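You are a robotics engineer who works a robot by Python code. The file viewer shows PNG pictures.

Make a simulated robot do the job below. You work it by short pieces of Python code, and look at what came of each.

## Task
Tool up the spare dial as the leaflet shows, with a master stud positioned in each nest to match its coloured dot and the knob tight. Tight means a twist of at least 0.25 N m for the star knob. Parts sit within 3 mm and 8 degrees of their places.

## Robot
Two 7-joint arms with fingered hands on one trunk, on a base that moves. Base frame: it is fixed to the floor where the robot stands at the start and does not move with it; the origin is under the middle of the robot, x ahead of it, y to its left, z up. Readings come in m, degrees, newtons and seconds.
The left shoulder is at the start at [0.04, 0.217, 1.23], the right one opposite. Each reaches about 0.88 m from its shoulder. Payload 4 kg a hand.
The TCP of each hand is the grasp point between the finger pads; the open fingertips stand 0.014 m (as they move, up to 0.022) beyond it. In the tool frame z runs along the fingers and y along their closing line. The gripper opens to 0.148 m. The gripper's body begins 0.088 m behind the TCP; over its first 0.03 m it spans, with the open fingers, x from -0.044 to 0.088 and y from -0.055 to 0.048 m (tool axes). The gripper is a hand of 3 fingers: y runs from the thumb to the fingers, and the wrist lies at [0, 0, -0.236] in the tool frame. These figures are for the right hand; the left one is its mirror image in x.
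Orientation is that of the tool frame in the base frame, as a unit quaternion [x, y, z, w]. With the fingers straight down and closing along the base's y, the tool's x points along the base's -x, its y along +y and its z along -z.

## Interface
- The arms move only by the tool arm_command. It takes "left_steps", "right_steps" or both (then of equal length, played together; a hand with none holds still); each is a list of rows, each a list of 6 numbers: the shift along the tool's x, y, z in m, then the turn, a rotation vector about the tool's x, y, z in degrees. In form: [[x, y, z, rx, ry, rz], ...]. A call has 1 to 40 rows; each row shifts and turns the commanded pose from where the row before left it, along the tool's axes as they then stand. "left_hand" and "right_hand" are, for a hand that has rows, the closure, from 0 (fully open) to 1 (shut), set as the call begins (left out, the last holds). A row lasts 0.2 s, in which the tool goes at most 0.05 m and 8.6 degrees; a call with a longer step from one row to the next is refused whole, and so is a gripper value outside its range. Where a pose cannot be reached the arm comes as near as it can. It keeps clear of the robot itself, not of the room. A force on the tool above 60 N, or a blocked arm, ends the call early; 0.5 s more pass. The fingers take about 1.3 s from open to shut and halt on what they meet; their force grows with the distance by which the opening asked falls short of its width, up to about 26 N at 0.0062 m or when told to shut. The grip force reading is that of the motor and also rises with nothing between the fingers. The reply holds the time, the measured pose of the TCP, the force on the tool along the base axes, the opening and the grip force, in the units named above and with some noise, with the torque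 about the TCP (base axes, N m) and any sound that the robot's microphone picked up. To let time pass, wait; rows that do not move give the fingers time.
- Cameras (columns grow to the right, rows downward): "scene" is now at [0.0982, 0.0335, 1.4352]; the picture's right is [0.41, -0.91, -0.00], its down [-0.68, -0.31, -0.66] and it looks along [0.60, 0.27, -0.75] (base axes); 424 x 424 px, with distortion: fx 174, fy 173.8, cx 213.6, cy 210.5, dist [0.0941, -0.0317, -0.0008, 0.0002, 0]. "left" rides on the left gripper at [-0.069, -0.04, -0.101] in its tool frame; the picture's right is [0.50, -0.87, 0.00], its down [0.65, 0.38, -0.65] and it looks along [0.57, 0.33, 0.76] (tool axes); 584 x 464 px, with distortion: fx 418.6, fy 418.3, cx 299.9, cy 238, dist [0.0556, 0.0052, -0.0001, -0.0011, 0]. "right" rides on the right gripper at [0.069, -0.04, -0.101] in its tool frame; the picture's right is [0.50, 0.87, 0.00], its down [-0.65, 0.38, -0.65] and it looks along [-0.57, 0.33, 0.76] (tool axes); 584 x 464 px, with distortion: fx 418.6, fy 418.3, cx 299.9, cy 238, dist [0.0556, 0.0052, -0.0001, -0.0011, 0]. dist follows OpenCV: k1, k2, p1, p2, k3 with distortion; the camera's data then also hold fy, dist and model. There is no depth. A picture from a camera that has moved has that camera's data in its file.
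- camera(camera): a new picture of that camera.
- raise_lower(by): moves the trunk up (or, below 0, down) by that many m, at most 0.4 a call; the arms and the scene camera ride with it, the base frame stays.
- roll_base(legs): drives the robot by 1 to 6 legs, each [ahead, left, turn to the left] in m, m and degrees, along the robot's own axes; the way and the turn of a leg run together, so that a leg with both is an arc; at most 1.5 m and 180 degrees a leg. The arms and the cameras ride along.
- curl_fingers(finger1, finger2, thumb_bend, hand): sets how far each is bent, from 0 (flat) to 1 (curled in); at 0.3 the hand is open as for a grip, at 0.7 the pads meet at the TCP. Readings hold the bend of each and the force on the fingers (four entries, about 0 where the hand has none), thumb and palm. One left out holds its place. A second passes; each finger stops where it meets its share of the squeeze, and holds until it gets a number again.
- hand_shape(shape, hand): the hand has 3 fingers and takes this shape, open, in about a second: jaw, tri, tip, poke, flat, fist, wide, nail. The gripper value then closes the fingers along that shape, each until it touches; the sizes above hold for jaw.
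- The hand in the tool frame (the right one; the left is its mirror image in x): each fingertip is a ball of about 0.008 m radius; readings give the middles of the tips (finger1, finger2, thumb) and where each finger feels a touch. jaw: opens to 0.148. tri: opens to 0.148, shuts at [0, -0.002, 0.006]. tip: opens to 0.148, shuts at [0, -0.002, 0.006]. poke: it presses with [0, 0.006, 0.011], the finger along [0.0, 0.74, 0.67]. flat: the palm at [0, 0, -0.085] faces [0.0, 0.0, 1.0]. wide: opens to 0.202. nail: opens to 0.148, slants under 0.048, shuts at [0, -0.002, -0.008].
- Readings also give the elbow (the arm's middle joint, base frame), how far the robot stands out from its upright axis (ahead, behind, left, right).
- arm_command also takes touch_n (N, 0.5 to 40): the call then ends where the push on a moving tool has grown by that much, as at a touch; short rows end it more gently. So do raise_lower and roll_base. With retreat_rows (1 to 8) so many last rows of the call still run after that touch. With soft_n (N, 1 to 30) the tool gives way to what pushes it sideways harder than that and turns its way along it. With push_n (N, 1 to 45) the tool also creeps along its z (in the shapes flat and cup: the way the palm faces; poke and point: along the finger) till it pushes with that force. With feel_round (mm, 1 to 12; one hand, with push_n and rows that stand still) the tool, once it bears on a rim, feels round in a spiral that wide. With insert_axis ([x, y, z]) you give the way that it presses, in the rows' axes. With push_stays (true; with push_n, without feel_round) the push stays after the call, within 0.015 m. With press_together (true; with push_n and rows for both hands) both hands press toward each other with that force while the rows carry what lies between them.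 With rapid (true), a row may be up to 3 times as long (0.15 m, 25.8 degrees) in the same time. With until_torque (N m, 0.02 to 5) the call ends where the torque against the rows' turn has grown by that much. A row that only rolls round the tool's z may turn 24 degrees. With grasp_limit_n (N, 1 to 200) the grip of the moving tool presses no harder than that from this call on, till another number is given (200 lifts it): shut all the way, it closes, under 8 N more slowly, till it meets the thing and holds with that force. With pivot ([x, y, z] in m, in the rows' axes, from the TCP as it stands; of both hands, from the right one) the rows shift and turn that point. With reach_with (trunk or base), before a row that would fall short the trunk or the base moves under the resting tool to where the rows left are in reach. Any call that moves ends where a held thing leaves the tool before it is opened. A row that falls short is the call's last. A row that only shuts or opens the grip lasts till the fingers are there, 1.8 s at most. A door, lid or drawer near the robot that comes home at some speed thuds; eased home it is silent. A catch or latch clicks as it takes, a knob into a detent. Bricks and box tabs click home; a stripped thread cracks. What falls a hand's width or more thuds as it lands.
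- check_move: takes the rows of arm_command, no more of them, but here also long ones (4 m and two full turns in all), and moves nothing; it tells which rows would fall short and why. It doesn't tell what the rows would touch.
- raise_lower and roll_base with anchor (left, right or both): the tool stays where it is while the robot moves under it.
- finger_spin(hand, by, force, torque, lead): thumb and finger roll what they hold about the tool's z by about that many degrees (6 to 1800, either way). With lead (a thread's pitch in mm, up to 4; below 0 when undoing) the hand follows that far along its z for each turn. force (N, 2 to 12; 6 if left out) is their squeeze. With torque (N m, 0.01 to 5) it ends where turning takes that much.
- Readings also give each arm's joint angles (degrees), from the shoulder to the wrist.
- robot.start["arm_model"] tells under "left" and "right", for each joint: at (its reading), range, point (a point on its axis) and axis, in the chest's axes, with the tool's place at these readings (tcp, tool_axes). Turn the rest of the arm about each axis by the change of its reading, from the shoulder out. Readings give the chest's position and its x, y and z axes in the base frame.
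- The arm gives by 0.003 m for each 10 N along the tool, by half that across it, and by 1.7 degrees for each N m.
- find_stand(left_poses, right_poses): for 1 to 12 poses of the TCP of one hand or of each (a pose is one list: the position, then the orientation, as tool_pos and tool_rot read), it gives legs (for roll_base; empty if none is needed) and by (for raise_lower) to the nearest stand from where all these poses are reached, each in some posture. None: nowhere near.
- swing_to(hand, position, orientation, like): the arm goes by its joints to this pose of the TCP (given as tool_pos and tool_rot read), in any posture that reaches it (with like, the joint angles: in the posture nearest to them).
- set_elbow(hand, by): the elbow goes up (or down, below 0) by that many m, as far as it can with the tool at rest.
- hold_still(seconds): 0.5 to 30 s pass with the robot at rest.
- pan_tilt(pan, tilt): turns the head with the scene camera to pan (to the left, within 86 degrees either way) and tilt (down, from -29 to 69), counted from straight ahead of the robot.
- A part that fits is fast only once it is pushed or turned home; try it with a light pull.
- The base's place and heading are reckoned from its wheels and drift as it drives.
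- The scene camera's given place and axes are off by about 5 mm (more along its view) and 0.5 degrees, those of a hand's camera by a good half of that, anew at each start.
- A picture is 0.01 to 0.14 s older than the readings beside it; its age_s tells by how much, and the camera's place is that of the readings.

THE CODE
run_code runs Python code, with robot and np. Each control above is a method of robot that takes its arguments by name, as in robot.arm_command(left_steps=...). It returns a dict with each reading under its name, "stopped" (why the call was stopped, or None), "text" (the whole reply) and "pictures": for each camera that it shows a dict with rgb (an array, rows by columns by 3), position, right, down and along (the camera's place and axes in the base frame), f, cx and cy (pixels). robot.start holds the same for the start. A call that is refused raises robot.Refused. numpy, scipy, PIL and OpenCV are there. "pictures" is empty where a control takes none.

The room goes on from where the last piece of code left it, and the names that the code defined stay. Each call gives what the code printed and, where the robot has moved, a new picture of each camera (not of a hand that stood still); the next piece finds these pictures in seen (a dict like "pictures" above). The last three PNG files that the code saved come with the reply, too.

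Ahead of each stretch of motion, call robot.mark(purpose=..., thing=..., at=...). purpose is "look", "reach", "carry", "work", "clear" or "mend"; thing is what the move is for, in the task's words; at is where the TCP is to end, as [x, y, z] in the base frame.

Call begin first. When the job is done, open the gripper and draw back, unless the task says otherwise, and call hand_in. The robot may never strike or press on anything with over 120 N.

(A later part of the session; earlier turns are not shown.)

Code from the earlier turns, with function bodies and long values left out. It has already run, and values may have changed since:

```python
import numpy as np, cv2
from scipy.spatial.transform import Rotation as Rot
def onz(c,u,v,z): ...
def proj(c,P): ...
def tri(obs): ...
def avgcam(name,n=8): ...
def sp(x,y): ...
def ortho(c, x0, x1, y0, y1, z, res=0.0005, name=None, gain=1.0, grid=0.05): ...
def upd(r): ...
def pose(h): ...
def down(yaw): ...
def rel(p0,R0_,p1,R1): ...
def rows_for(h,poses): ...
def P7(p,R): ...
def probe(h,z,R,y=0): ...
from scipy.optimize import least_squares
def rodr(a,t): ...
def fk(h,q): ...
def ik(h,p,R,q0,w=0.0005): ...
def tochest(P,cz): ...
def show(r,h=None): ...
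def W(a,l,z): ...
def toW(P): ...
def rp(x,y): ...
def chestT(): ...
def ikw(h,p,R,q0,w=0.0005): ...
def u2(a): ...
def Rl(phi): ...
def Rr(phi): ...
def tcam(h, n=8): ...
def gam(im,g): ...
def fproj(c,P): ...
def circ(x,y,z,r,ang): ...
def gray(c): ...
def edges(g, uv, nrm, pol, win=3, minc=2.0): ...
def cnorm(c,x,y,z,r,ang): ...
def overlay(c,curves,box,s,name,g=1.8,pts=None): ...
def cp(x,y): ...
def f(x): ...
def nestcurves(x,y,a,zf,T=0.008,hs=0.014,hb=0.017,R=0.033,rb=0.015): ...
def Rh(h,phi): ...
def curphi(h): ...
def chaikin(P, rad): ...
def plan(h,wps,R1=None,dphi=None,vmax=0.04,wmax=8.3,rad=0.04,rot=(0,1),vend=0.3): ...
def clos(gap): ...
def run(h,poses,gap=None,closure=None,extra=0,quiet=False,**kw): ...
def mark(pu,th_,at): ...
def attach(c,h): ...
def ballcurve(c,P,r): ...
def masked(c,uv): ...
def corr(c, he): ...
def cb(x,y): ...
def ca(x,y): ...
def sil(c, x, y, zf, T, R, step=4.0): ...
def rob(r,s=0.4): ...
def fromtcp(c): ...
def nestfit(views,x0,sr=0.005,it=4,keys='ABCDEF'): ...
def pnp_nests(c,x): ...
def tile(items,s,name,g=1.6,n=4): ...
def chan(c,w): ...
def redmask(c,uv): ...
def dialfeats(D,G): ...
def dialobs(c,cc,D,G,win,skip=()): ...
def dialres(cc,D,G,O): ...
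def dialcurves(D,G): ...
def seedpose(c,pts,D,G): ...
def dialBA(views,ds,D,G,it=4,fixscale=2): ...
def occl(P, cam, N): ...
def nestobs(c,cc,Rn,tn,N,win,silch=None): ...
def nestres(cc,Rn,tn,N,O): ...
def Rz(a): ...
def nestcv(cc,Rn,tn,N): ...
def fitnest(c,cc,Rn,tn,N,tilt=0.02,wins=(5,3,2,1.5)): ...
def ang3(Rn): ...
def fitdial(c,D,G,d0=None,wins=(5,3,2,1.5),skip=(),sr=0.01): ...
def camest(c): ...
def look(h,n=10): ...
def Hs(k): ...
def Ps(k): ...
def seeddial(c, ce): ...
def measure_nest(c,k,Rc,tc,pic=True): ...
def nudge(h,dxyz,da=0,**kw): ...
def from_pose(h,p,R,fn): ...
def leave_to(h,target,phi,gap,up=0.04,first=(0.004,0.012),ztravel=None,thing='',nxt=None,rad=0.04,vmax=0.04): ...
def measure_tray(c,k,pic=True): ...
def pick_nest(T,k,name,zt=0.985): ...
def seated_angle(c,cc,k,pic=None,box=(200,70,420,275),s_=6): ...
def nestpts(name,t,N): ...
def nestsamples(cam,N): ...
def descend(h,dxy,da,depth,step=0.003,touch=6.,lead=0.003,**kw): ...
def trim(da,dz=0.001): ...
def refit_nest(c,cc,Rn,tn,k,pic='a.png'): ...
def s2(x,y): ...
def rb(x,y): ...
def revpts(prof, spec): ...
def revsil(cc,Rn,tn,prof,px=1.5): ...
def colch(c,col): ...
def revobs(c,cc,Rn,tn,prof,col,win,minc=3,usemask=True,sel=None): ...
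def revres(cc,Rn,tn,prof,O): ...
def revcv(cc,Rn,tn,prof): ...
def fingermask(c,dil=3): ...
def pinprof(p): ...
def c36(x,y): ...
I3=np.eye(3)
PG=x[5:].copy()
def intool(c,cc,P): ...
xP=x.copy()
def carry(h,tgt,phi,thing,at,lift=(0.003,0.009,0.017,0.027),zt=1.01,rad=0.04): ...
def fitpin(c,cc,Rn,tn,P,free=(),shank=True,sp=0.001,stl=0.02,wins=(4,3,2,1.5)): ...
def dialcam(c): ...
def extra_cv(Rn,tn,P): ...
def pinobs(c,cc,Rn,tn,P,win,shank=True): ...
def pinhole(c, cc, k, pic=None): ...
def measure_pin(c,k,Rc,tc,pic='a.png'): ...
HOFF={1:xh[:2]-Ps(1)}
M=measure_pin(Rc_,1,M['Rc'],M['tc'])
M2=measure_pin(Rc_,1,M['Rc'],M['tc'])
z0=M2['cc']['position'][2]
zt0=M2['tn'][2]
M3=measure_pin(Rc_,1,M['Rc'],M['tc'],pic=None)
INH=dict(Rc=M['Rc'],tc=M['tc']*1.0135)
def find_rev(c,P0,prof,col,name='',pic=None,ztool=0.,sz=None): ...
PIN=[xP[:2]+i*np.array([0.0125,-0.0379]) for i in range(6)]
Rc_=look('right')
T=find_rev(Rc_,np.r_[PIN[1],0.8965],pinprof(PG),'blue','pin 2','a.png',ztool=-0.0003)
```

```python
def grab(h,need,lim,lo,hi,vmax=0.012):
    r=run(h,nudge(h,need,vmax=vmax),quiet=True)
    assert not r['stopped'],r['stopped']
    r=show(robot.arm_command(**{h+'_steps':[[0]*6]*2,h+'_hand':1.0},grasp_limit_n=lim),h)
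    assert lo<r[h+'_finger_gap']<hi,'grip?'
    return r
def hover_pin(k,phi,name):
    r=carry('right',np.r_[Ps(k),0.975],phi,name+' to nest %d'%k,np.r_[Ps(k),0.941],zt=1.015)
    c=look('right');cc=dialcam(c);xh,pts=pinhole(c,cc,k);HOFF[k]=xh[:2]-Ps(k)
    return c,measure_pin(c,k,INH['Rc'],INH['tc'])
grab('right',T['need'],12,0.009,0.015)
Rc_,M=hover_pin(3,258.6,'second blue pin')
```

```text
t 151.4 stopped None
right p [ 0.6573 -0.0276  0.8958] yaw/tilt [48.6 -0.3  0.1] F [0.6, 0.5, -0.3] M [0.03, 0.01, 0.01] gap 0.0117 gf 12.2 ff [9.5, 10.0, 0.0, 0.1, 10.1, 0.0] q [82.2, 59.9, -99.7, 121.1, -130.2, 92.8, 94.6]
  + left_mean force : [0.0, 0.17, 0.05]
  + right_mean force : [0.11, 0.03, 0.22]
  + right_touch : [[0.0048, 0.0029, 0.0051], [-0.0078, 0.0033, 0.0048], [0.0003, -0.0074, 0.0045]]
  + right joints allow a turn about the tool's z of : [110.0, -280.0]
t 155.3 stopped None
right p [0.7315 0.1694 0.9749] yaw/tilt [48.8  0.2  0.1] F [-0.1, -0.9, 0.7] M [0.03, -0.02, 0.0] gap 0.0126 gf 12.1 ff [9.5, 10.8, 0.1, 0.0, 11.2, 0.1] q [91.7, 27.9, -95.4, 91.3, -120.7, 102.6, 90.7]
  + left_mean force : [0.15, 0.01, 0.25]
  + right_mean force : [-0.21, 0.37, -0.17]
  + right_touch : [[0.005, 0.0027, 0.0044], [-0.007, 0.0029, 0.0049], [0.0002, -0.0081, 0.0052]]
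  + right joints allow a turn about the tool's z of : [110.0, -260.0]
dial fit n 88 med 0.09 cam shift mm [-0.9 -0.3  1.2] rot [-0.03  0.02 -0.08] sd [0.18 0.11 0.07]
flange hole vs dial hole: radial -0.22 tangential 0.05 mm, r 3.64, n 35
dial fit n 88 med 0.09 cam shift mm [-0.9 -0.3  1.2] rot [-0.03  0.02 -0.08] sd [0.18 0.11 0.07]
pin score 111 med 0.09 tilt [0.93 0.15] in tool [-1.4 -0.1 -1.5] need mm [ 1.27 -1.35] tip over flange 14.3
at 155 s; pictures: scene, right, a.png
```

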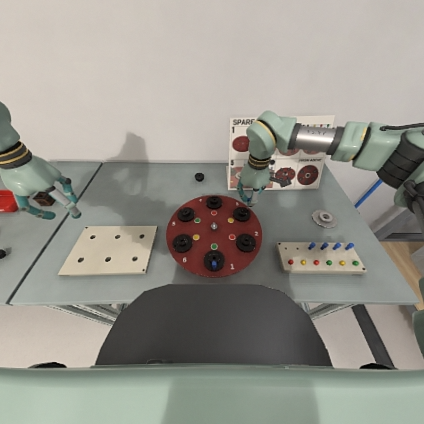

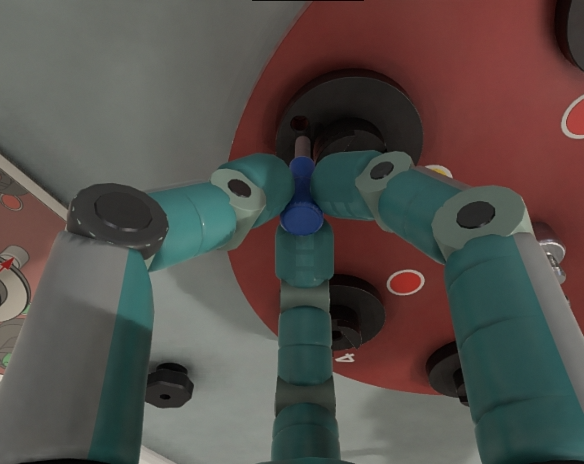

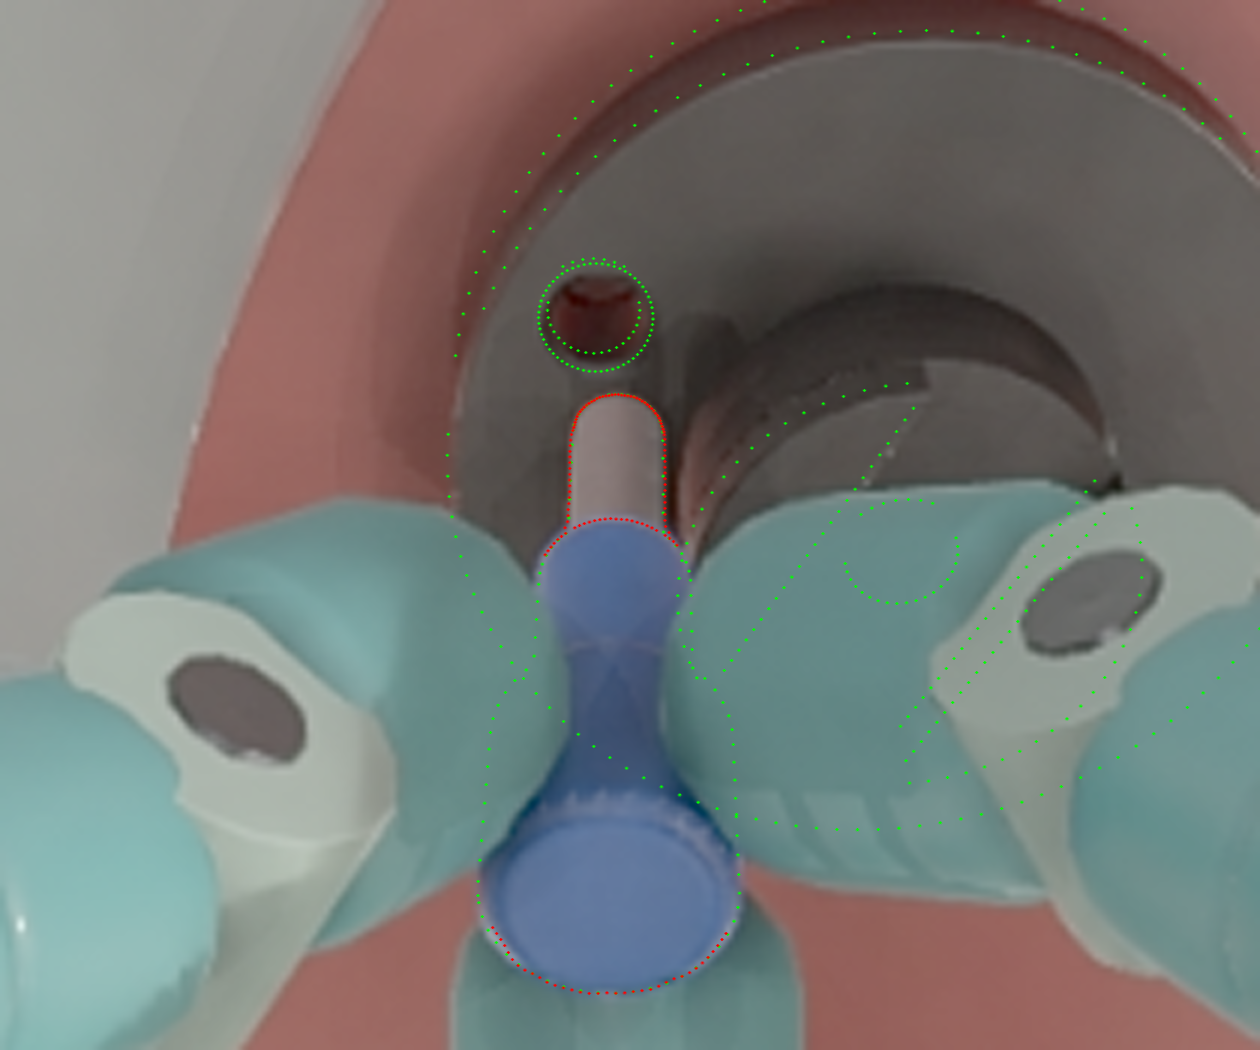

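```python
def insert_pin(k,M,name):
    h='right';z_h=pose(h)[0][2]
    r=descend(h,M['dxy'],0,M['h']+0.0115,step=0.0035,touch=5,quiet=True);p=pose(h)[0]
    dep=z_h-p[2]-M['h'];print('fed %.1f mm below the flange top'%(dep*1000),r['stopped'],r['right_force'])
    if dep<0.008: return show(r,h)
    mark('work','press %s home'%name,np.r_[Ps(k),0.941])
    D=(M['h']+0.020+0.0065)-((M['h']+0.0115) if not r['stopped'] else dep+M['h'])
    r=descend(h,[0,0],0,D,step=0.0022,touch=20,extra=2)
    F=r.get('right_mean force',r['right_force'])[2];zs=pose(h)[0][2]
    if 'snap' not in str(r.get('heard')): print('NO SNAP');return r
    up=F/1800+0.0017
    r=show(robot.arm_command(right_steps=[[0,0,-up*0.45,0,0,0],[0,0,-up*0.35,0,0,0],[0,0,-up*0.2,0,0,0]]+[[0]*6]*2),h)
    print('pull',r['right_mean force'],'rise %.1f'%((pose(h)[0][2]-zs)*1000));return r
r=insert_pin(3,M,'second blue pin')
Rc_=look('right');M2=measure_pin(Rc_,3,M['Rc'],M['tc'])
```

```text
fed 9.1 mm below the flange top None [0.2, 0.8, 2.4]
t 159.6 stopped None
right p [0.7335 0.1685 0.9407] yaw/tilt [48.7 -0.1  0.2] F [-1.6, -1.6, 8.9] M [-0.01, 0.06, 0.03] gap 0.0138 gf 12.2 ff [11.5, 12.2, 0.0, 0.1, 12.6, 0.0] q [87.9, 27.7, -96.0, 90.1, -122.5, 99.4, 91.5]
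  + left_mean force : [0.13, 0.11, 0.15]
  + right_mean force : [-1.66, -0.28, 9.12]
  + right_touch : [[0.0054, 0.0042, 0.0053], [-0.0064, 0.0035, 0.0056], [0.0001, -0.0069, 0.0037]]
  + right joints allow a turn about the tool's z of : [100.0, -270.0]
  + heard : snap
t 160.7 stopped None
right p [0.7331 0.1687 0.9416] yaw/tilt [48.7  0.2  0.1] F [-0.4, 0.6, -2.8] M [0.03, 0.03, -0.02] gap 0.0131 gf 12.1 ff [9.0, 10.3, 0.0, 0.0, 10.3, 0.0] q [88.2, 27.7, -96.1, 90.3, -122.4, 99.7, 91.6]
  + left_mean force : [-0.09, -0.32, -0.06]
  + right_mean force : [-1.14, 0.17, -1.67]
  + right_touch : [[0.0046, 0.003, 0.0048], [-0.0068, 0.003, 0.0058], [0.0002, -0.0075, 0.0052]]
  + right joints allow a turn about the tool's z of : [100.0, -270.0]
pull [-1.14, 0.17, -1.67] rise 0.9
dial fit n 70 med 0.07 cam shift mm [-0.2 -0.4  1.3] rot [-0.06  0.02  0.01] sd [0.18 0.11 0.15]
pin score 53 med 0.09 tilt [1.25 0.41] in tool [-1.4 -0.  -1.4] need mm [0.27 0.11] tip over flange -19.4
at 161 s; pictures: scene, right, a.png
```

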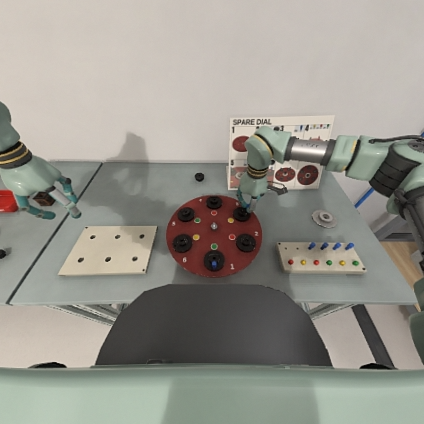

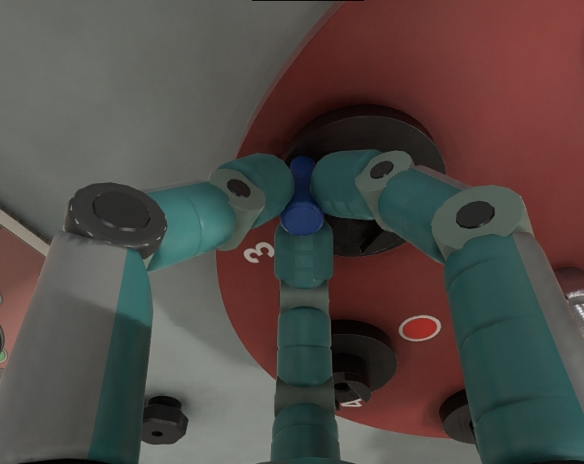

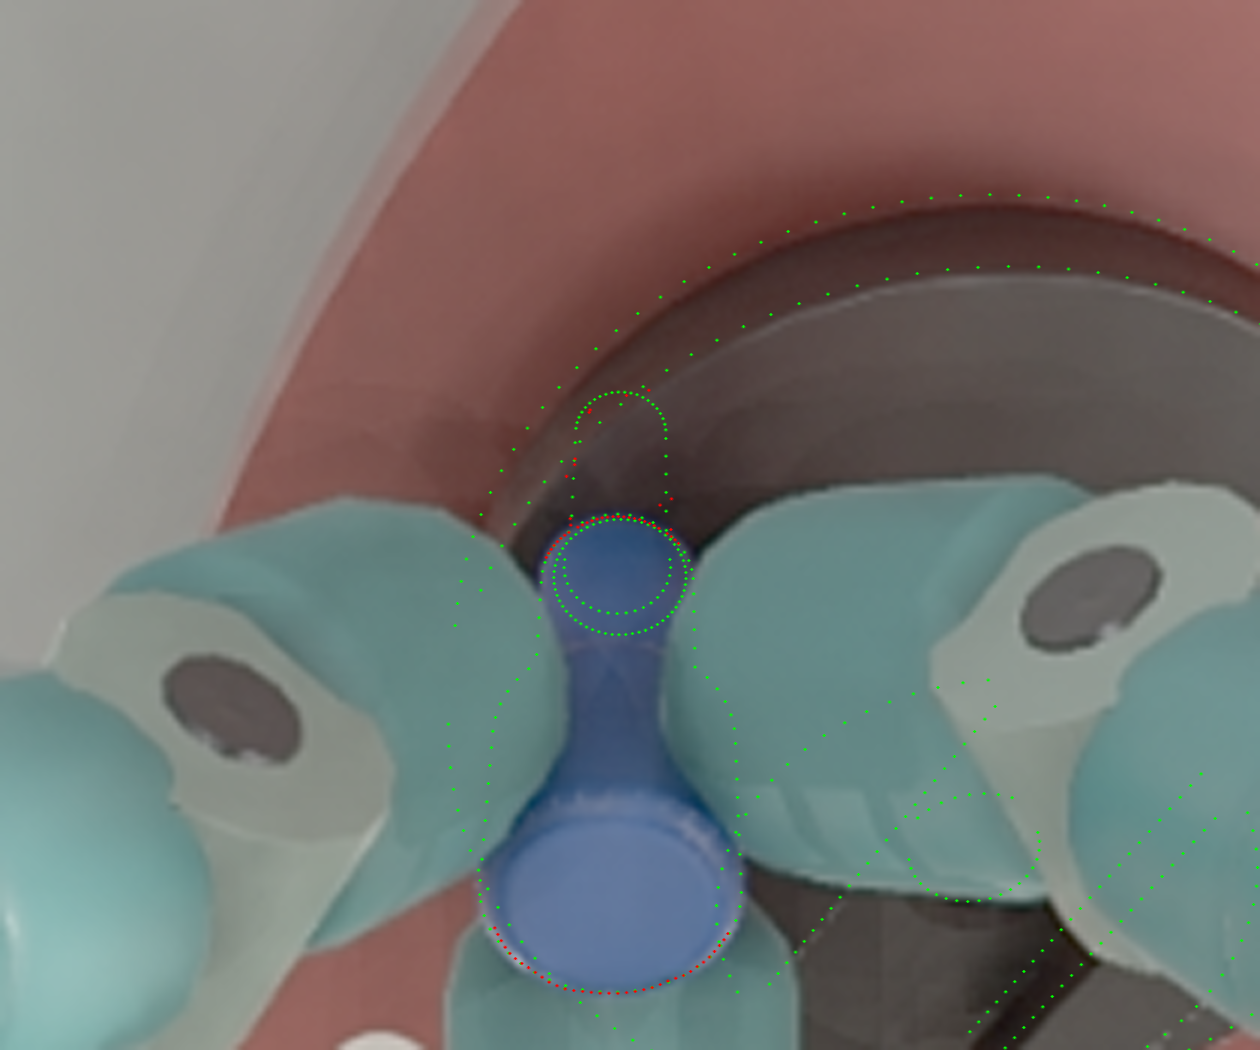

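```python
def fetch_pin(i,phi,prev,name):
    r=leave_to('right',np.r_[PIN[i],0.921],phi,0.028,up=0.045,thing=prev,nxt=name)
    assert not r['stopped']
    c=look('right');T=find_rev(c,np.r_[PIN[i],0.8965],pinprof(PG),'blue',name,None,ztool=-0.0003)
    assert T['score']>80 and np.linalg.norm(T['need'][:2])<0.006 and -0.032<T['need'][2]<-0.018
    return grab('right',T['need'],12,0.009,0.015)
def insert_pin(k,M,name):
    h='right';z_h=pose(h)[0][2]
    r=descend(h,M['dxy'],0,M['h']+0.0115,step=0.0035,touch=5,quiet=True);p=pose(h)[0]
    dep=z_h-p[2]-M['h'];print('fed %.1f mm below the flange top'%(dep*1000),r['stopped'],r['right_force'])
    if dep<0.006: return show(r,h)
    mark('work','press %s home'%name,np.r_[Ps(k),0.941])
    D=(M['h']+0.020+0.007)-((M['h']+0.0115) if not r['stopped'] else dep+M['h'])
    r=descend(h,[0,0],0,D,step=0.0022,touch=20,extra=2)
    F=r.get('right_mean force',r['right_force'])[2];zs=pose(h)[0][2]
    if 'snap' not in str(r.get('heard')): print('NO SNAP');return r
    up=F/1800+0.0024
    r=show(robot.arm_command(right_steps=[[0,0,-up*0.45,0,0,0],[0,0,-up*0.35,0,0,0],[0,0,-up*0.2,0,0,0]]+[[0]*6]*2),h)
    print('pull',r['right_mean force'],'rise %.1f'%((pose(h)[0][2]-zs)*1000));return r
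fetch_pin(2,318.6,'second blue pin','third blue pin')
Rc_,M=hover_pin(2,318.6,'third blue pin')
```

```text
t 165.0 stopped None
right p [ 0.6685 -0.0663  0.9212] yaw/tilt [108.8   0.2  -0.1] F [-0.3, -1.2, 0.6] M [0.02, 0.0, 0.04] gap 0.0277 gf 0.0 ff [0.1, 0.0, 0.0, 0.0, 0.0, 0.0] q [94.0, 64.5, -109.8, 120.0, -123.1, 89.5, 29.0]
  + left_mean force : [-0.57, -0.33, -0.05]
  + right_mean force : [0.17, 0.2, 0.03]
  + right joints allow a turn about the tool's z of : [150.0, -210.0]
third blue pin score 132 med 0.05 at [ 0.6692 -0.0661  0.8967] in tool [ 0.6 -1.3 23.7] need [  1.4  -0.2 -24. ]
t 167.8 stopped None
right p [ 0.6695 -0.0668  0.8969] yaw/tilt [108.8   0.2  -0.1] F [0.1, 0.2, 0.5] M [0.03, -0.02, 0.02] gap 0.0105 gf 12.3 ff [10.4, 10.6, 0.0, 0.0, 10.6, 0.1] q [90.5, 63.9, -110.1, 118.3, -124.5, 86.3, 30.1]
  + left_mean force : [-0.07, -0.13, 0.1]
  + right_mean force : [-0.09, 0.04, 0.14]
  + right_touch : [[0.0048, 0.0055, 0.0049], [-0.0074, 0.0041, 0.0047], [0.0002, -0.0067, 0.0061]]
  + right joints allow a turn about the tool's z of : [150.0, -210.0]
t 172.0 stopped None
right p [0.5939 0.1237 0.9749] yaw/tilt [108.1  -0.1   0.2] F [0.3, 0.2, 0.4] M [-0.02, -0.02, 0.03] gap 0.0103 gf 11.9 ff [10.4, 10.6, 0.0, 0.1, 10.0, 0.0] q [94.3, 35.4, -99.1, 125.6, -121.8, 99.0, 59.6]
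  + left_mean force : [0.12, -0.03, 0.1]
  + right_mean force : [0.23, 0.15, 0.03]
  + right_touch : [[0.0043, 0.0057, 0.005], [-0.0069, 0.004, 0.005], [-0.0006, -0.0055, 0.0066]]
  + right joints allow a turn about the tool's z of : [150.0, -240.0]
dial fit n 108 med 0.11 cam shift mm [ 2.1 -0.5  2. ] rot [-0.14 -0.04  0.09] sd [0.1  0.1  0.07]
flange hole vs dial hole: radial -0.49 tangential 0.09 mm, r 4.09, n 45
dial fit n 108 med 0.11 cam shift mm [ 2.1 -0.5  2. ] rot [-0.14 -0.04  0.09] sd [0.1  0.1  0.07]
pin score 104 med 0.09 tilt [-1.06 -1.04] in tool [-0.7  1.7 -1.6] need mm [-2.75 -2.55] tip over flange 14.7
at 172 s; pictures: scene, right, a.png
```

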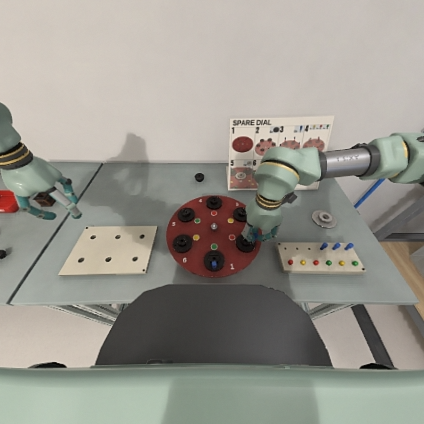

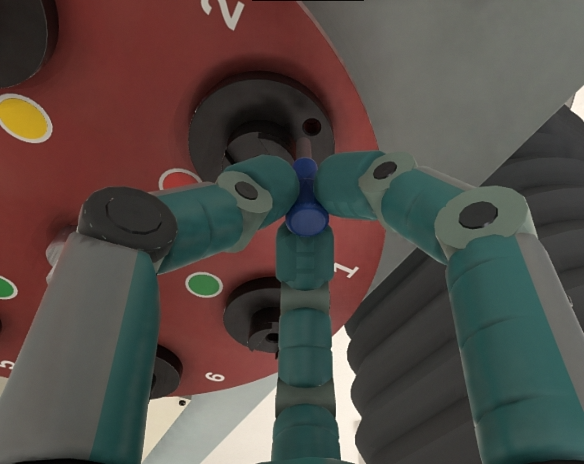

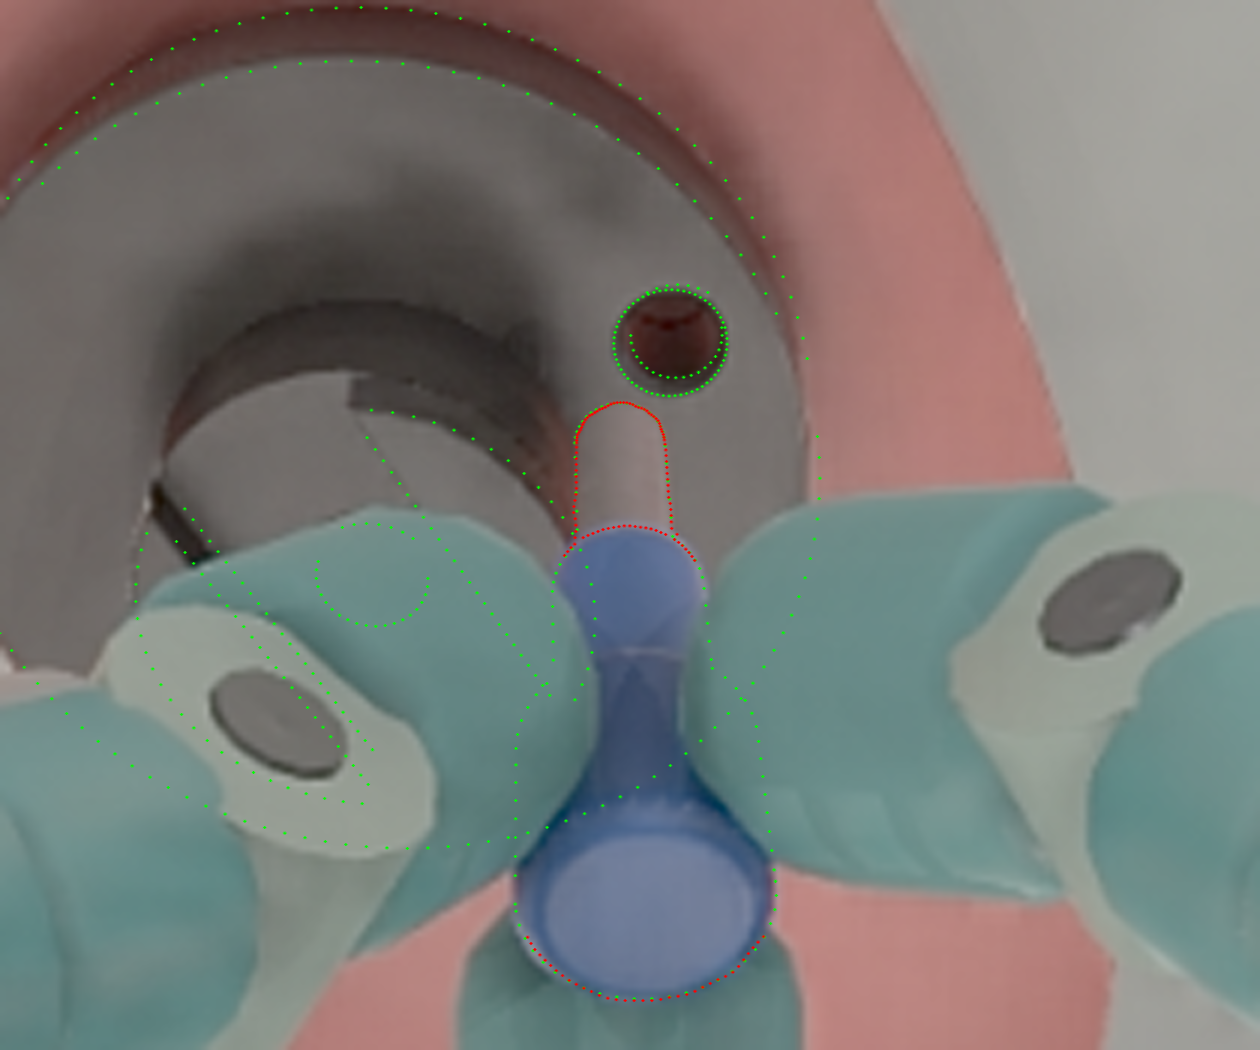

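```python
def descend(h,dxy,da,depth,step=0.003,touch=6.,lead=0.003,tilt=None,arm=0.05,**kw):
    p,R=pose(h);poses=[];dxy=np.array(dxy,float);rv=np.zeros(3)
    if tilt is not None and np.degrees(np.linalg.norm(tilt))>0.6:
        t=0.85*np.array(tilt);rv=np.array([t[1],-t[0],0]);dxy=dxy-t*arm
    def RR(w): return Rot.from_rotvec(rv*w)*Rot.from_euler('z',da*w,degrees=True)*R
    big=np.linalg.norm(dxy)>0.002 or abs(da)>1.5;z0=0
    if big:
        for w,z in ((0.55,0.3),(0.95,0.65),(1,1)): poses.append((p+np.array([dxy[0]*w,dxy[1]*w,-lead*z]),RR(w)))
        z0=lead
    n=int(np.ceil((depth-z0)/step))
    for i in range(n):
        w=1 if big else min(1,(i+1)/1.5);poses.append((p+np.array([dxy[0]*w,dxy[1]*w,-z0-(depth-z0)*(i+1)/n]),RR(w)))
    return run(h,poses,touch_n=touch,**kw)
def insert_pin(k,M,name):
    h='right';z_h=pose(h)[0][2]
    r=descend(h,M['dxy'],0,M['h']+0.0115,step=0.0035,touch=5,lead=0.006,tilt=M['Rn'][:2,2],quiet=True);p=pose(h)[0]
    dep=z_h-p[2]-M['h'];print('fed %.1f mm below the flange top'%(dep*1000),r['stopped'],r['right_force'])
    if dep<0.006: return show(r,h)
    mark('work','press %s home'%name,np.r_[Ps(k),0.941])
    D=(M['h']+0.020+0.007)-((M['h']+0.0115) if not r['stopped'] else dep+M['h'])
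    r=descend(h,[0,0],0,D,step=0.0022,touch=20,extra=2)
    F=r.get('right_mean force',r['right_force'])[2];zs=pose(h)[0][2]
    if 'snap' not in str(r.get('heard')): print('NO SNAP');return r
    up=F/1800+0.0024;p,R=pose(h)
    r=run(h,[(p+[0,0,up*w],R) for w in (0.45,0.8,1)],extra=2)
    print('pull',r['right_mean force'],'rise %.1f'%((pose(h)[0][2]-zs)*1000));return r
r=insert_pin(2,M,'third blue pin')
Rc_=look('right');M2=measure_pin(Rc_,2,M['Rc'],M['tc'])
```

```text
fed 10.6 mm below the flange top None [0.2, 0.4, 1.6]
t 176.6 stopped None
right p [0.5924 0.1208 0.942 ] yaw/tilt [108.1   0.5  -0.5] F [2.0, 0.7, 13.1] M [-0.02, 0.05, 0.0] gap 0.0108 gf 11.9 ff [12.7, 13.2, 0.0, 0.1, 12.9, 0.0] q [90.3, 35.0, -101.4, 124.5, -125.3, 96.9, 60.3]
  + left_mean force : [0.33, 0.35, -0.05]
  + right_mean force : [1.51, 0.76, 12.91]
  + right_touch : [[0.0056, 0.0044, 0.0046], [-0.0066, 0.0046, 0.0045], [0.0, -0.0066, 0.0052]]
  + right joints allow a turn about the tool's z of : [140.0, -250.0]
  + heard : snap
t 178.1 stopped None
right p [0.5926 0.1208 0.9413] yaw/tilt [108.1   0.9  -0.8] F [1.8, 0.9, -5.8] M [0.02, -0.03, 0.0] gap 0.0107 gf 12.0 ff [9.7, 10.7, 0.0, 0.0, 10.4, 0.0] q [90.6, 34.9, -101.3, 124.8, -124.9, 97.4, 60.5]
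  + left_mean force : [0.11, 0.09, 0.01]
  + right_mean force : [1.76, 1.05, -3.71]
  + right_touch : [[0.0052, 0.0052, 0.0052], [-0.0064, 0.0034, 0.005], [-0.0005, -0.0064, 0.0059]]
  + right joints allow a turn about the tool's z of : [140.0, -240.0]
pull [1.76, 1.05, -3.71] rise -0.7
dial fit n 58 med 0.11 cam shift mm [ 1.1 -1.2  1.6] rot [-0.05  0.02  0.02] sd [0.18 0.11 0.16]
pin score 57 med 0.17 tilt [-1.51 -0.75] in tool [-1.1  2.  -0.7] need mm [0.21 0.23] tip over flange -19.6
at 178 s; pictures: scene, right, a.png
```

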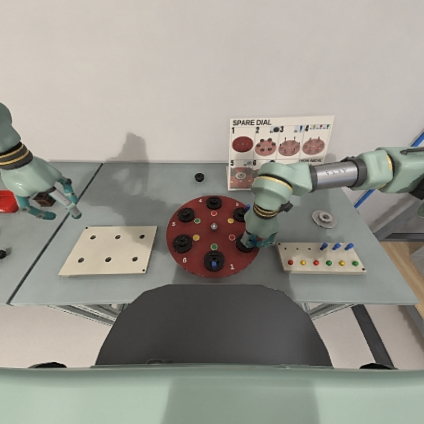

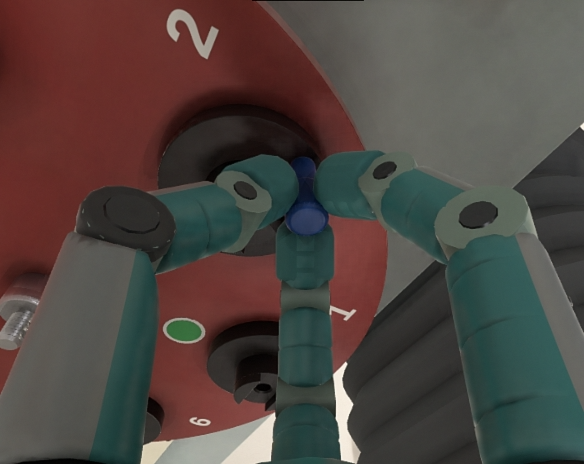

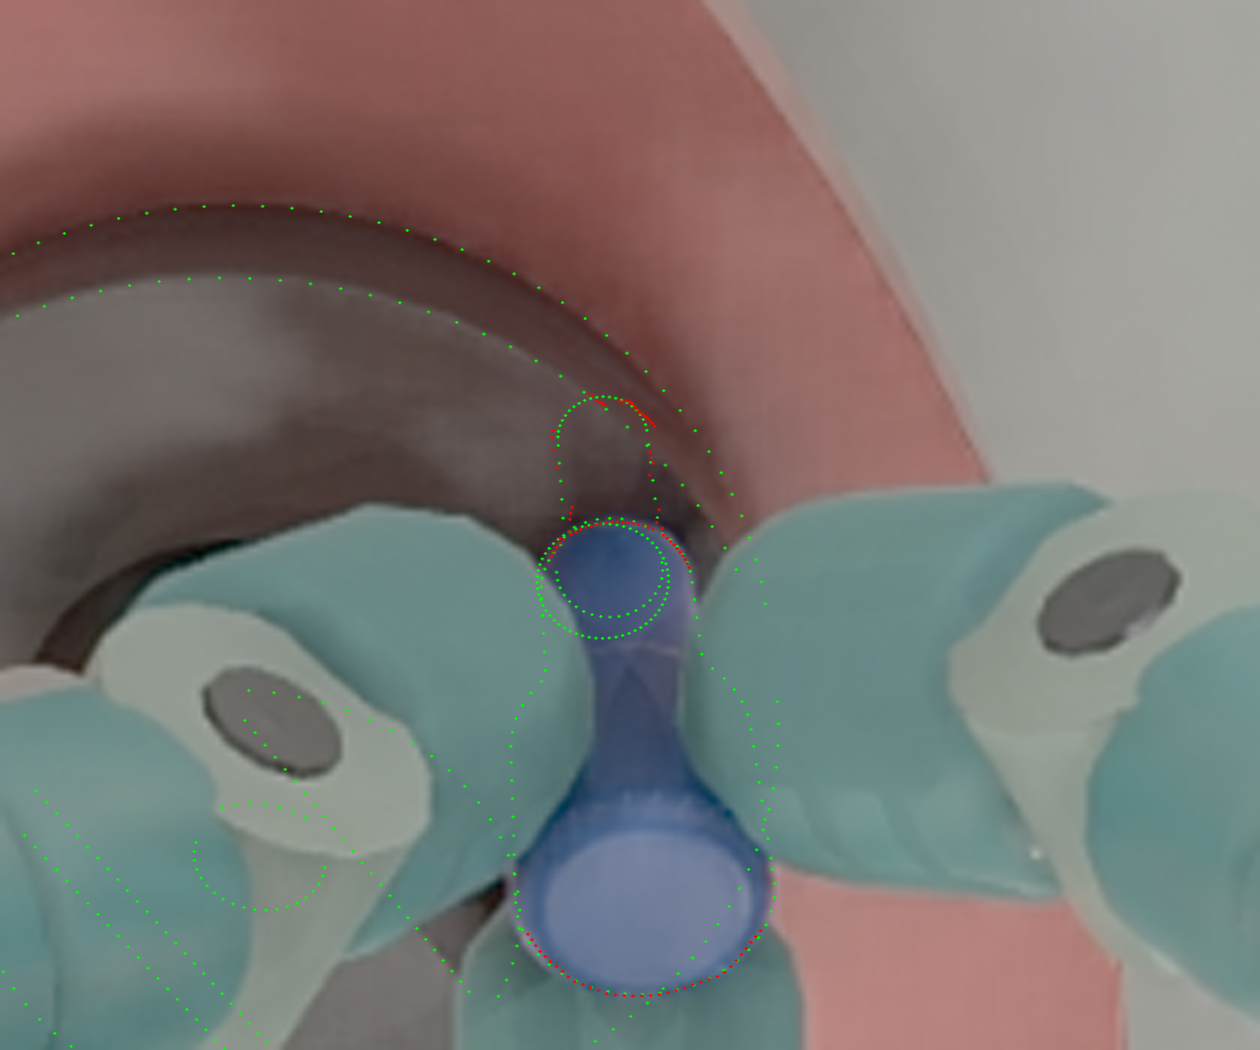

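```python
fetch_pin(3,318.6,'third blue pin','fourth blue pin')
Rc_,M=hover_pin(4,318.6,'fourth blue pin')
```

```text
t 183.6 stopped None
right p [ 0.6823 -0.1016  0.9249] yaw/tilt [108.6  -0.2   0. ] F [0.1, -0.6, 0.6] M [-0.01, 0.03, -0.01] gap 0.0283 gf 0.1 ff [0.0, 0.0, 0.0, 0.0, 0.1, 0.1] q [93.7, 69.2, -108.9, 116.7, -122.6, 89.8, 21.0]
  + left_mean force : [0.07, -0.13, 0.05]
  + right_mean force : [-0.12, 0.26, -0.16]
  + right joints allow a turn about the tool's z of : [160.0, -200.0]
fourth blue pin score 123 med 0.07 at [ 0.6816 -0.1032  0.8978] in tool [ 0.8  1.3 26.6] need [ -0.8  -1.2 -26.9]
t 186.5 stopped None
right p [ 0.6833 -0.1028  0.8972] yaw/tilt [108.6  -0.2   0. ] F [0.6, 0.1, 0.4] M [0.0, -0.05, 0.01] gap 0.0112 gf 11.8 ff [9.9, 9.8, 0.0, 0.0, 9.5, 0.0] q [89.6, 68.5, -109.2, 115.4, -124.0, 85.7, 22.9]
  + left_mean force : [-0.01, 0.19, 0.1]
  + right_mean force : [-0.16, 0.1, -0.06]
  + right_touch : [[0.0076, 0.0025, 0.0053], [-0.0031, 0.0033, 0.0052], [0.0011, -0.0065, 0.0057]]
  + right joints allow a turn about the tool's z of : [160.0, -200.0]
t 191.8 stopped None
right p [0.7577 0.3148 0.9758] yaw/tilt [108.6  -0.2   0. ] F [-0.4, -0.9, -0.3] M [0.0, 0.04, -0.02] gap 0.0111 gf 12.4 ff [10.6, 9.3, 0.0, 0.0, 10.1, 0.1] q [92.9, 2.1, -100.6, 55.5, -112.6, 99.4, 21.6]
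  + left_mean force : [-0.07, 0.23, 0.02]
  + right_mean force : [0.29, 0.07, -0.2]
  + right_touch : [[0.0085, 0.0033, 0.0053], [-0.0042, 0.0021, 0.0053], [0.0005, -0.0087, 0.005]]
  + right joints allow a turn about the tool's z of : [160.0, -190.0]
dial fit n 76 med 0.13 cam shift mm [-0.2 -0.6  0.6] rot [-0.1   0.   -0.11] sd [0.17 0.12 0.07]
flange hole vs dial hole: radial -0.54 tangential -0.49 mm, r 4.09, n 45
dial fit n 76 med 0.13 cam shift mm [-0.2 -0.6  0.6] rot [-0.1   0.   -0.11] sd [0.17 0.12 0.07]
pin score 124 med 0.10 tilt [ 0.29 -0.67] in tool [ 2.2 -0.4 -1.7] need mm [2.87 0.35] tip over flange 14.4
at 192 s; pictures: scene, right, a.png
```

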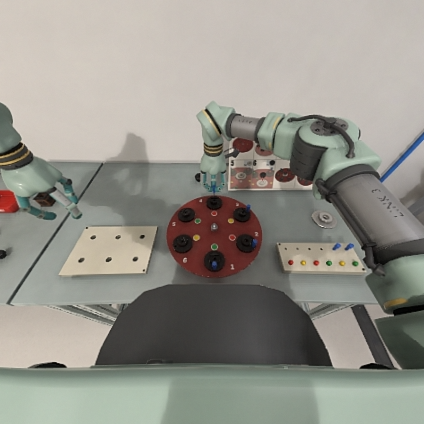

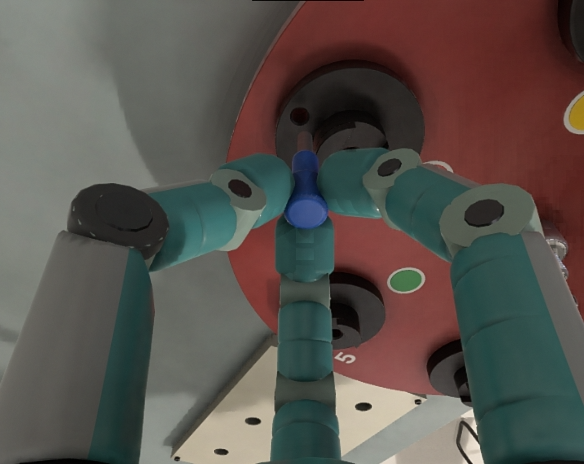

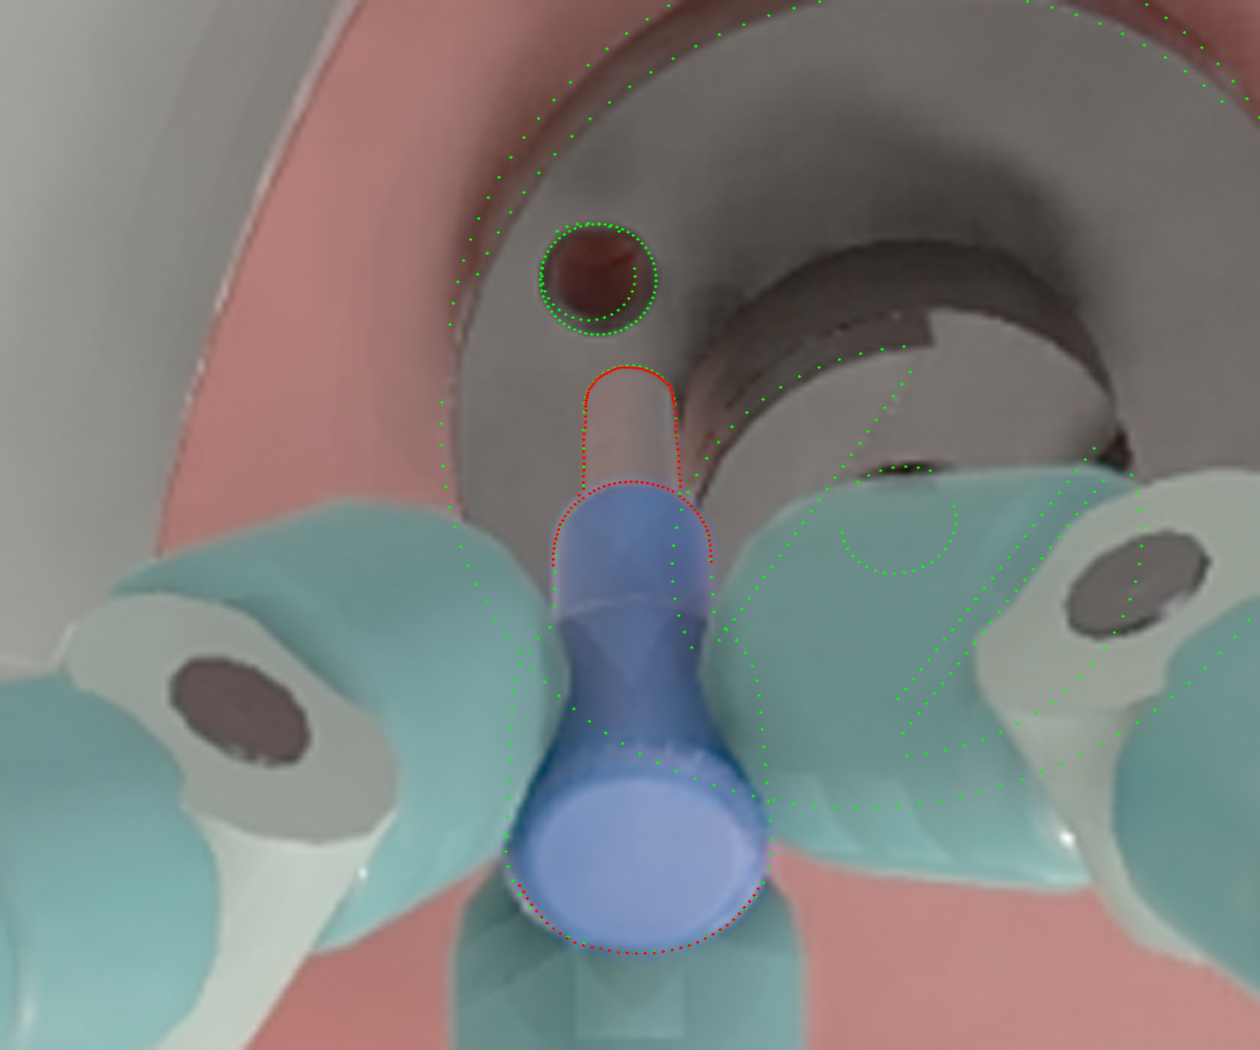

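```python
r=insert_pin(4,M,'fourth blue pin')
Rc_=look('right');M2=measure_pin(Rc_,4,M['Rc'],M['tc'])
```

```text
fed 10.3 mm below the flange top None [-0.2, -0.5, 3.1]
t 196.9 stopped None
right p [0.7608 0.3138 0.9391] yaw/tilt [108.8  -0.5  -0.3] F [-1.4, 0.0, 13.3] M [-0.02, 0.01, -0.01] gap 0.0134 gf 12.0 ff [13.2, 11.2, 0.0, 0.0, 11.7, 0.0] q [89.3, 0.6, -101.5, 51.9, -113.3, 96.5, 21.0]
  + left_mean force : [0.11, 0.0, -0.05]
  + right_mean force : [-1.72, 0.01, 12.91]
  + right_touch : [[0.0077, 0.0034, 0.0053], [-0.004, 0.0036, 0.0051], [0.0012, -0.0068, 0.004]]
  + right joints allow a turn about the tool's z of : [160.0, -190.0]
  + heard : snap
t 198.6 stopped None
right p [0.7619 0.3139 0.942 ] yaw/tilt [109.   -0.2  -0.5] F [-2.0, 1.3, -4.3] M [0.05, 0.05, -0.01] gap 0.012 gf 11.6 ff [11.0, 7.9, 0.0, 0.0, 9.8, 0.0] q [89.7, 0.9, -101.5, 52.7, -113.2, 96.8, 21.3]
  + left_mean force : [-0.18, -0.2, 0.01]
  + right_mean force : [-1.29, 0.66, -3.72]
  + right_touch : [[0.0076, 0.0031, 0.0047], [-0.0043, 0.0028, 0.0059], [0.0019, -0.0073, 0.0052]]
  + right joints allow a turn about the tool's z of : [160.0, -190.0]
pull [-1.29, 0.66, -3.72] rise 2.9
dial fit n 57 med 0.09 cam shift mm [-0.2  0.4  1.2] rot [-0.04 -0.02 -0.  ] sd [0.18 0.11 0.15]
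pin score 72 med 0.16 tilt [ 0.55 -0.65] in tool [ 1.8 -0.  -1.5] need mm [-0.2  -0.41] tip over flange -19.2
at 199 s; pictures: scene, right, a.png
```

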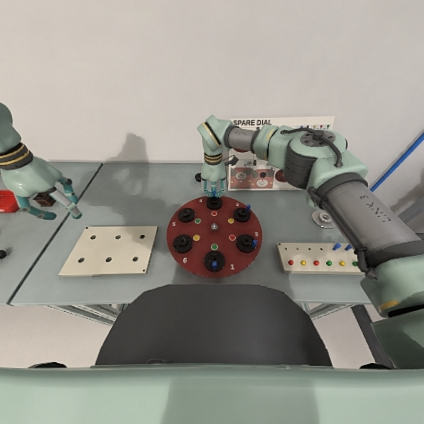

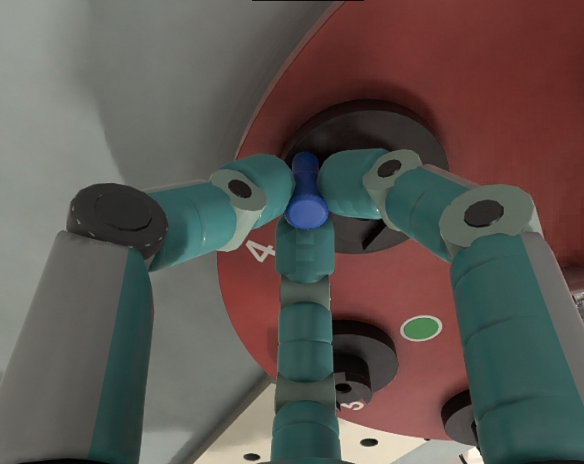

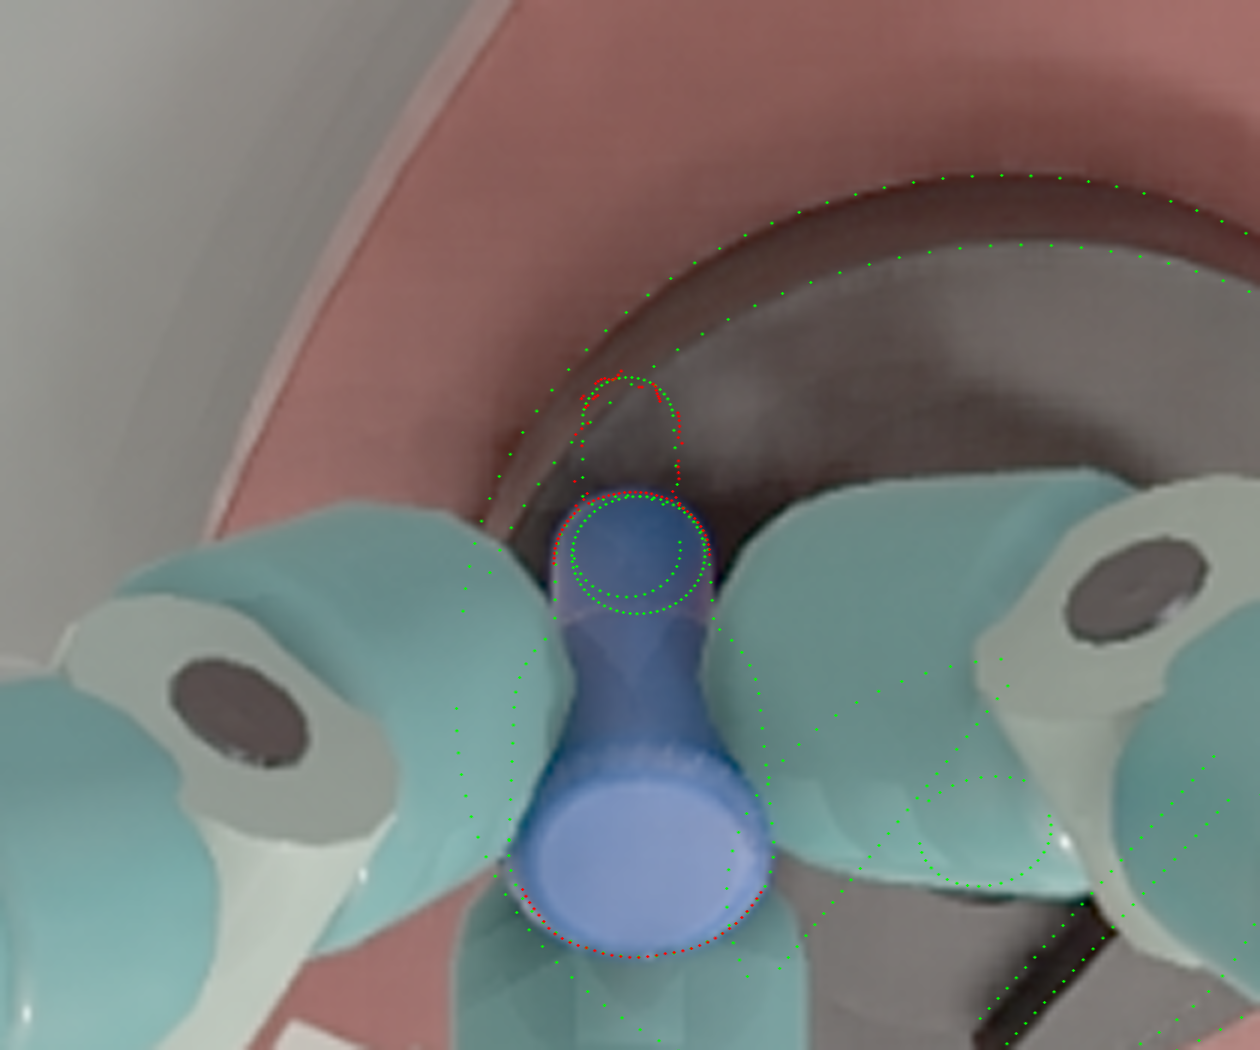

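```python
fetch_pin(4,378.6,'fourth blue pin','fifth blue pin')
p,R=pose('right')
print(robot.check_move(right_steps=rows_for('right',[([p[0],p[1],1.015],R),([*Ps(5),1.015],R),([*Ps(5),0.935],R)]))['text'])
Rc_,M=hover_pin(5,378.6,'fifth blue pin')
```

```text
t 205.4 stopped None
right p [ 0.6936 -0.1402  0.921 ] yaw/tilt [168.2   0.2   0.1] F [0.2, -1.2, 1.5] M [0.02, 0.0, -0.02] gap 0.027 gf 0.1 ff [0.0, 0.0, 0.0, 0.0, 0.0, 0.0] q [100.4, 72.3, -117.0, 112.4, -118.8, 86.5, -45.4]
  + left_mean force : [0.26, 0.03, 0.17]
  + right_mean force : [-0.09, 0.33, -0.02]
  + right joints allow a turn about the tool's z of : [220.0, -130.0]
fifth blue pin score 126 med 0.07 at [ 0.6946 -0.1417  0.8968] in tool [ 0.2  0.9 24.3] need [ -0.1  -0.8 -24.6]
t 207.9 stopped None
right p [ 0.6948 -0.1395  0.8977] yaw/tilt [168.2   0.2   0.1] F [-0.8, -0.1, 0.1] M [0.02, 0.03, -0.05] gap 0.0097 gf 12.6 ff [10.1, 9.3, 0.0, 0.1, 10.4, 0.0] q [96.6, 71.5, -117.1, 111.3, -119.4, 82.4, -43.5]
  + left_mean force : [-0.25, 0.1, -0.02]
  + right_mean force : [0.16, 0.23, 0.14]
  + right_touch : [[0.0075, 0.0049, 0.0057], [-0.006, 0.0054, 0.0048], [0.0009, -0.0042, 0.0051]]
  + right joints allow a turn about the tool's z of : [220.0, -130.0]
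every row is in reach
right fingertips at the last pose, as now bent (base frame): [[0.657, 0.402, 0.928], [0.635, 0.407, 0.928], [0.649, 0.42, 0.928]]
t 213.9 stopped None
right p [0.6464 0.4107 0.9728] yaw/tilt [168.6  -0.1  -0.1] F [-0.7, 0.2, -0.6] M [-0.01, 0.0, -0.02] gap 0.0091 gf 12.0 ff [11.8, 10.3, 0.1, 0.0, 9.2, 0.1] q [94.8, -11.5, -103.1, 57.8, -108.1, 96.7, -22.2]
  + left_mean force : [-0.06, -0.21, 0.05]
  + right_mean force : [0.16, -0.08, -0.42]
  + right_touch : [[0.0072, 0.0061, 0.0044], [-0.0061, 0.0044, 0.0052], [0.001, -0.0041, 0.0055]]
  + right joints allow a turn about the tool's z of : [210.0, -150.0]
dial fit n 67 med 0.10 cam shift mm [0.5 1.1 1.5] rot [ 0.02  0.05 -0.04] sd [0.18 0.16 0.07]
flange hole vs dial hole: radial -0.19 tangential -0.01 mm, r 3.96, n 44
dial fit n 67 med 0.10 cam shift mm [0.5 1.1 1.5] rot [ 0.02  0.05 -0.04] sd [0.18 0.16 0.07]
pin score 72 med 0.08 tilt [-0.79 -1.61] in tool [ 0.1  3.9 -1.4] need mm [3.49 2.04] tip over flange 12.0
at 214 s; pictures: scene, right, a.png
```

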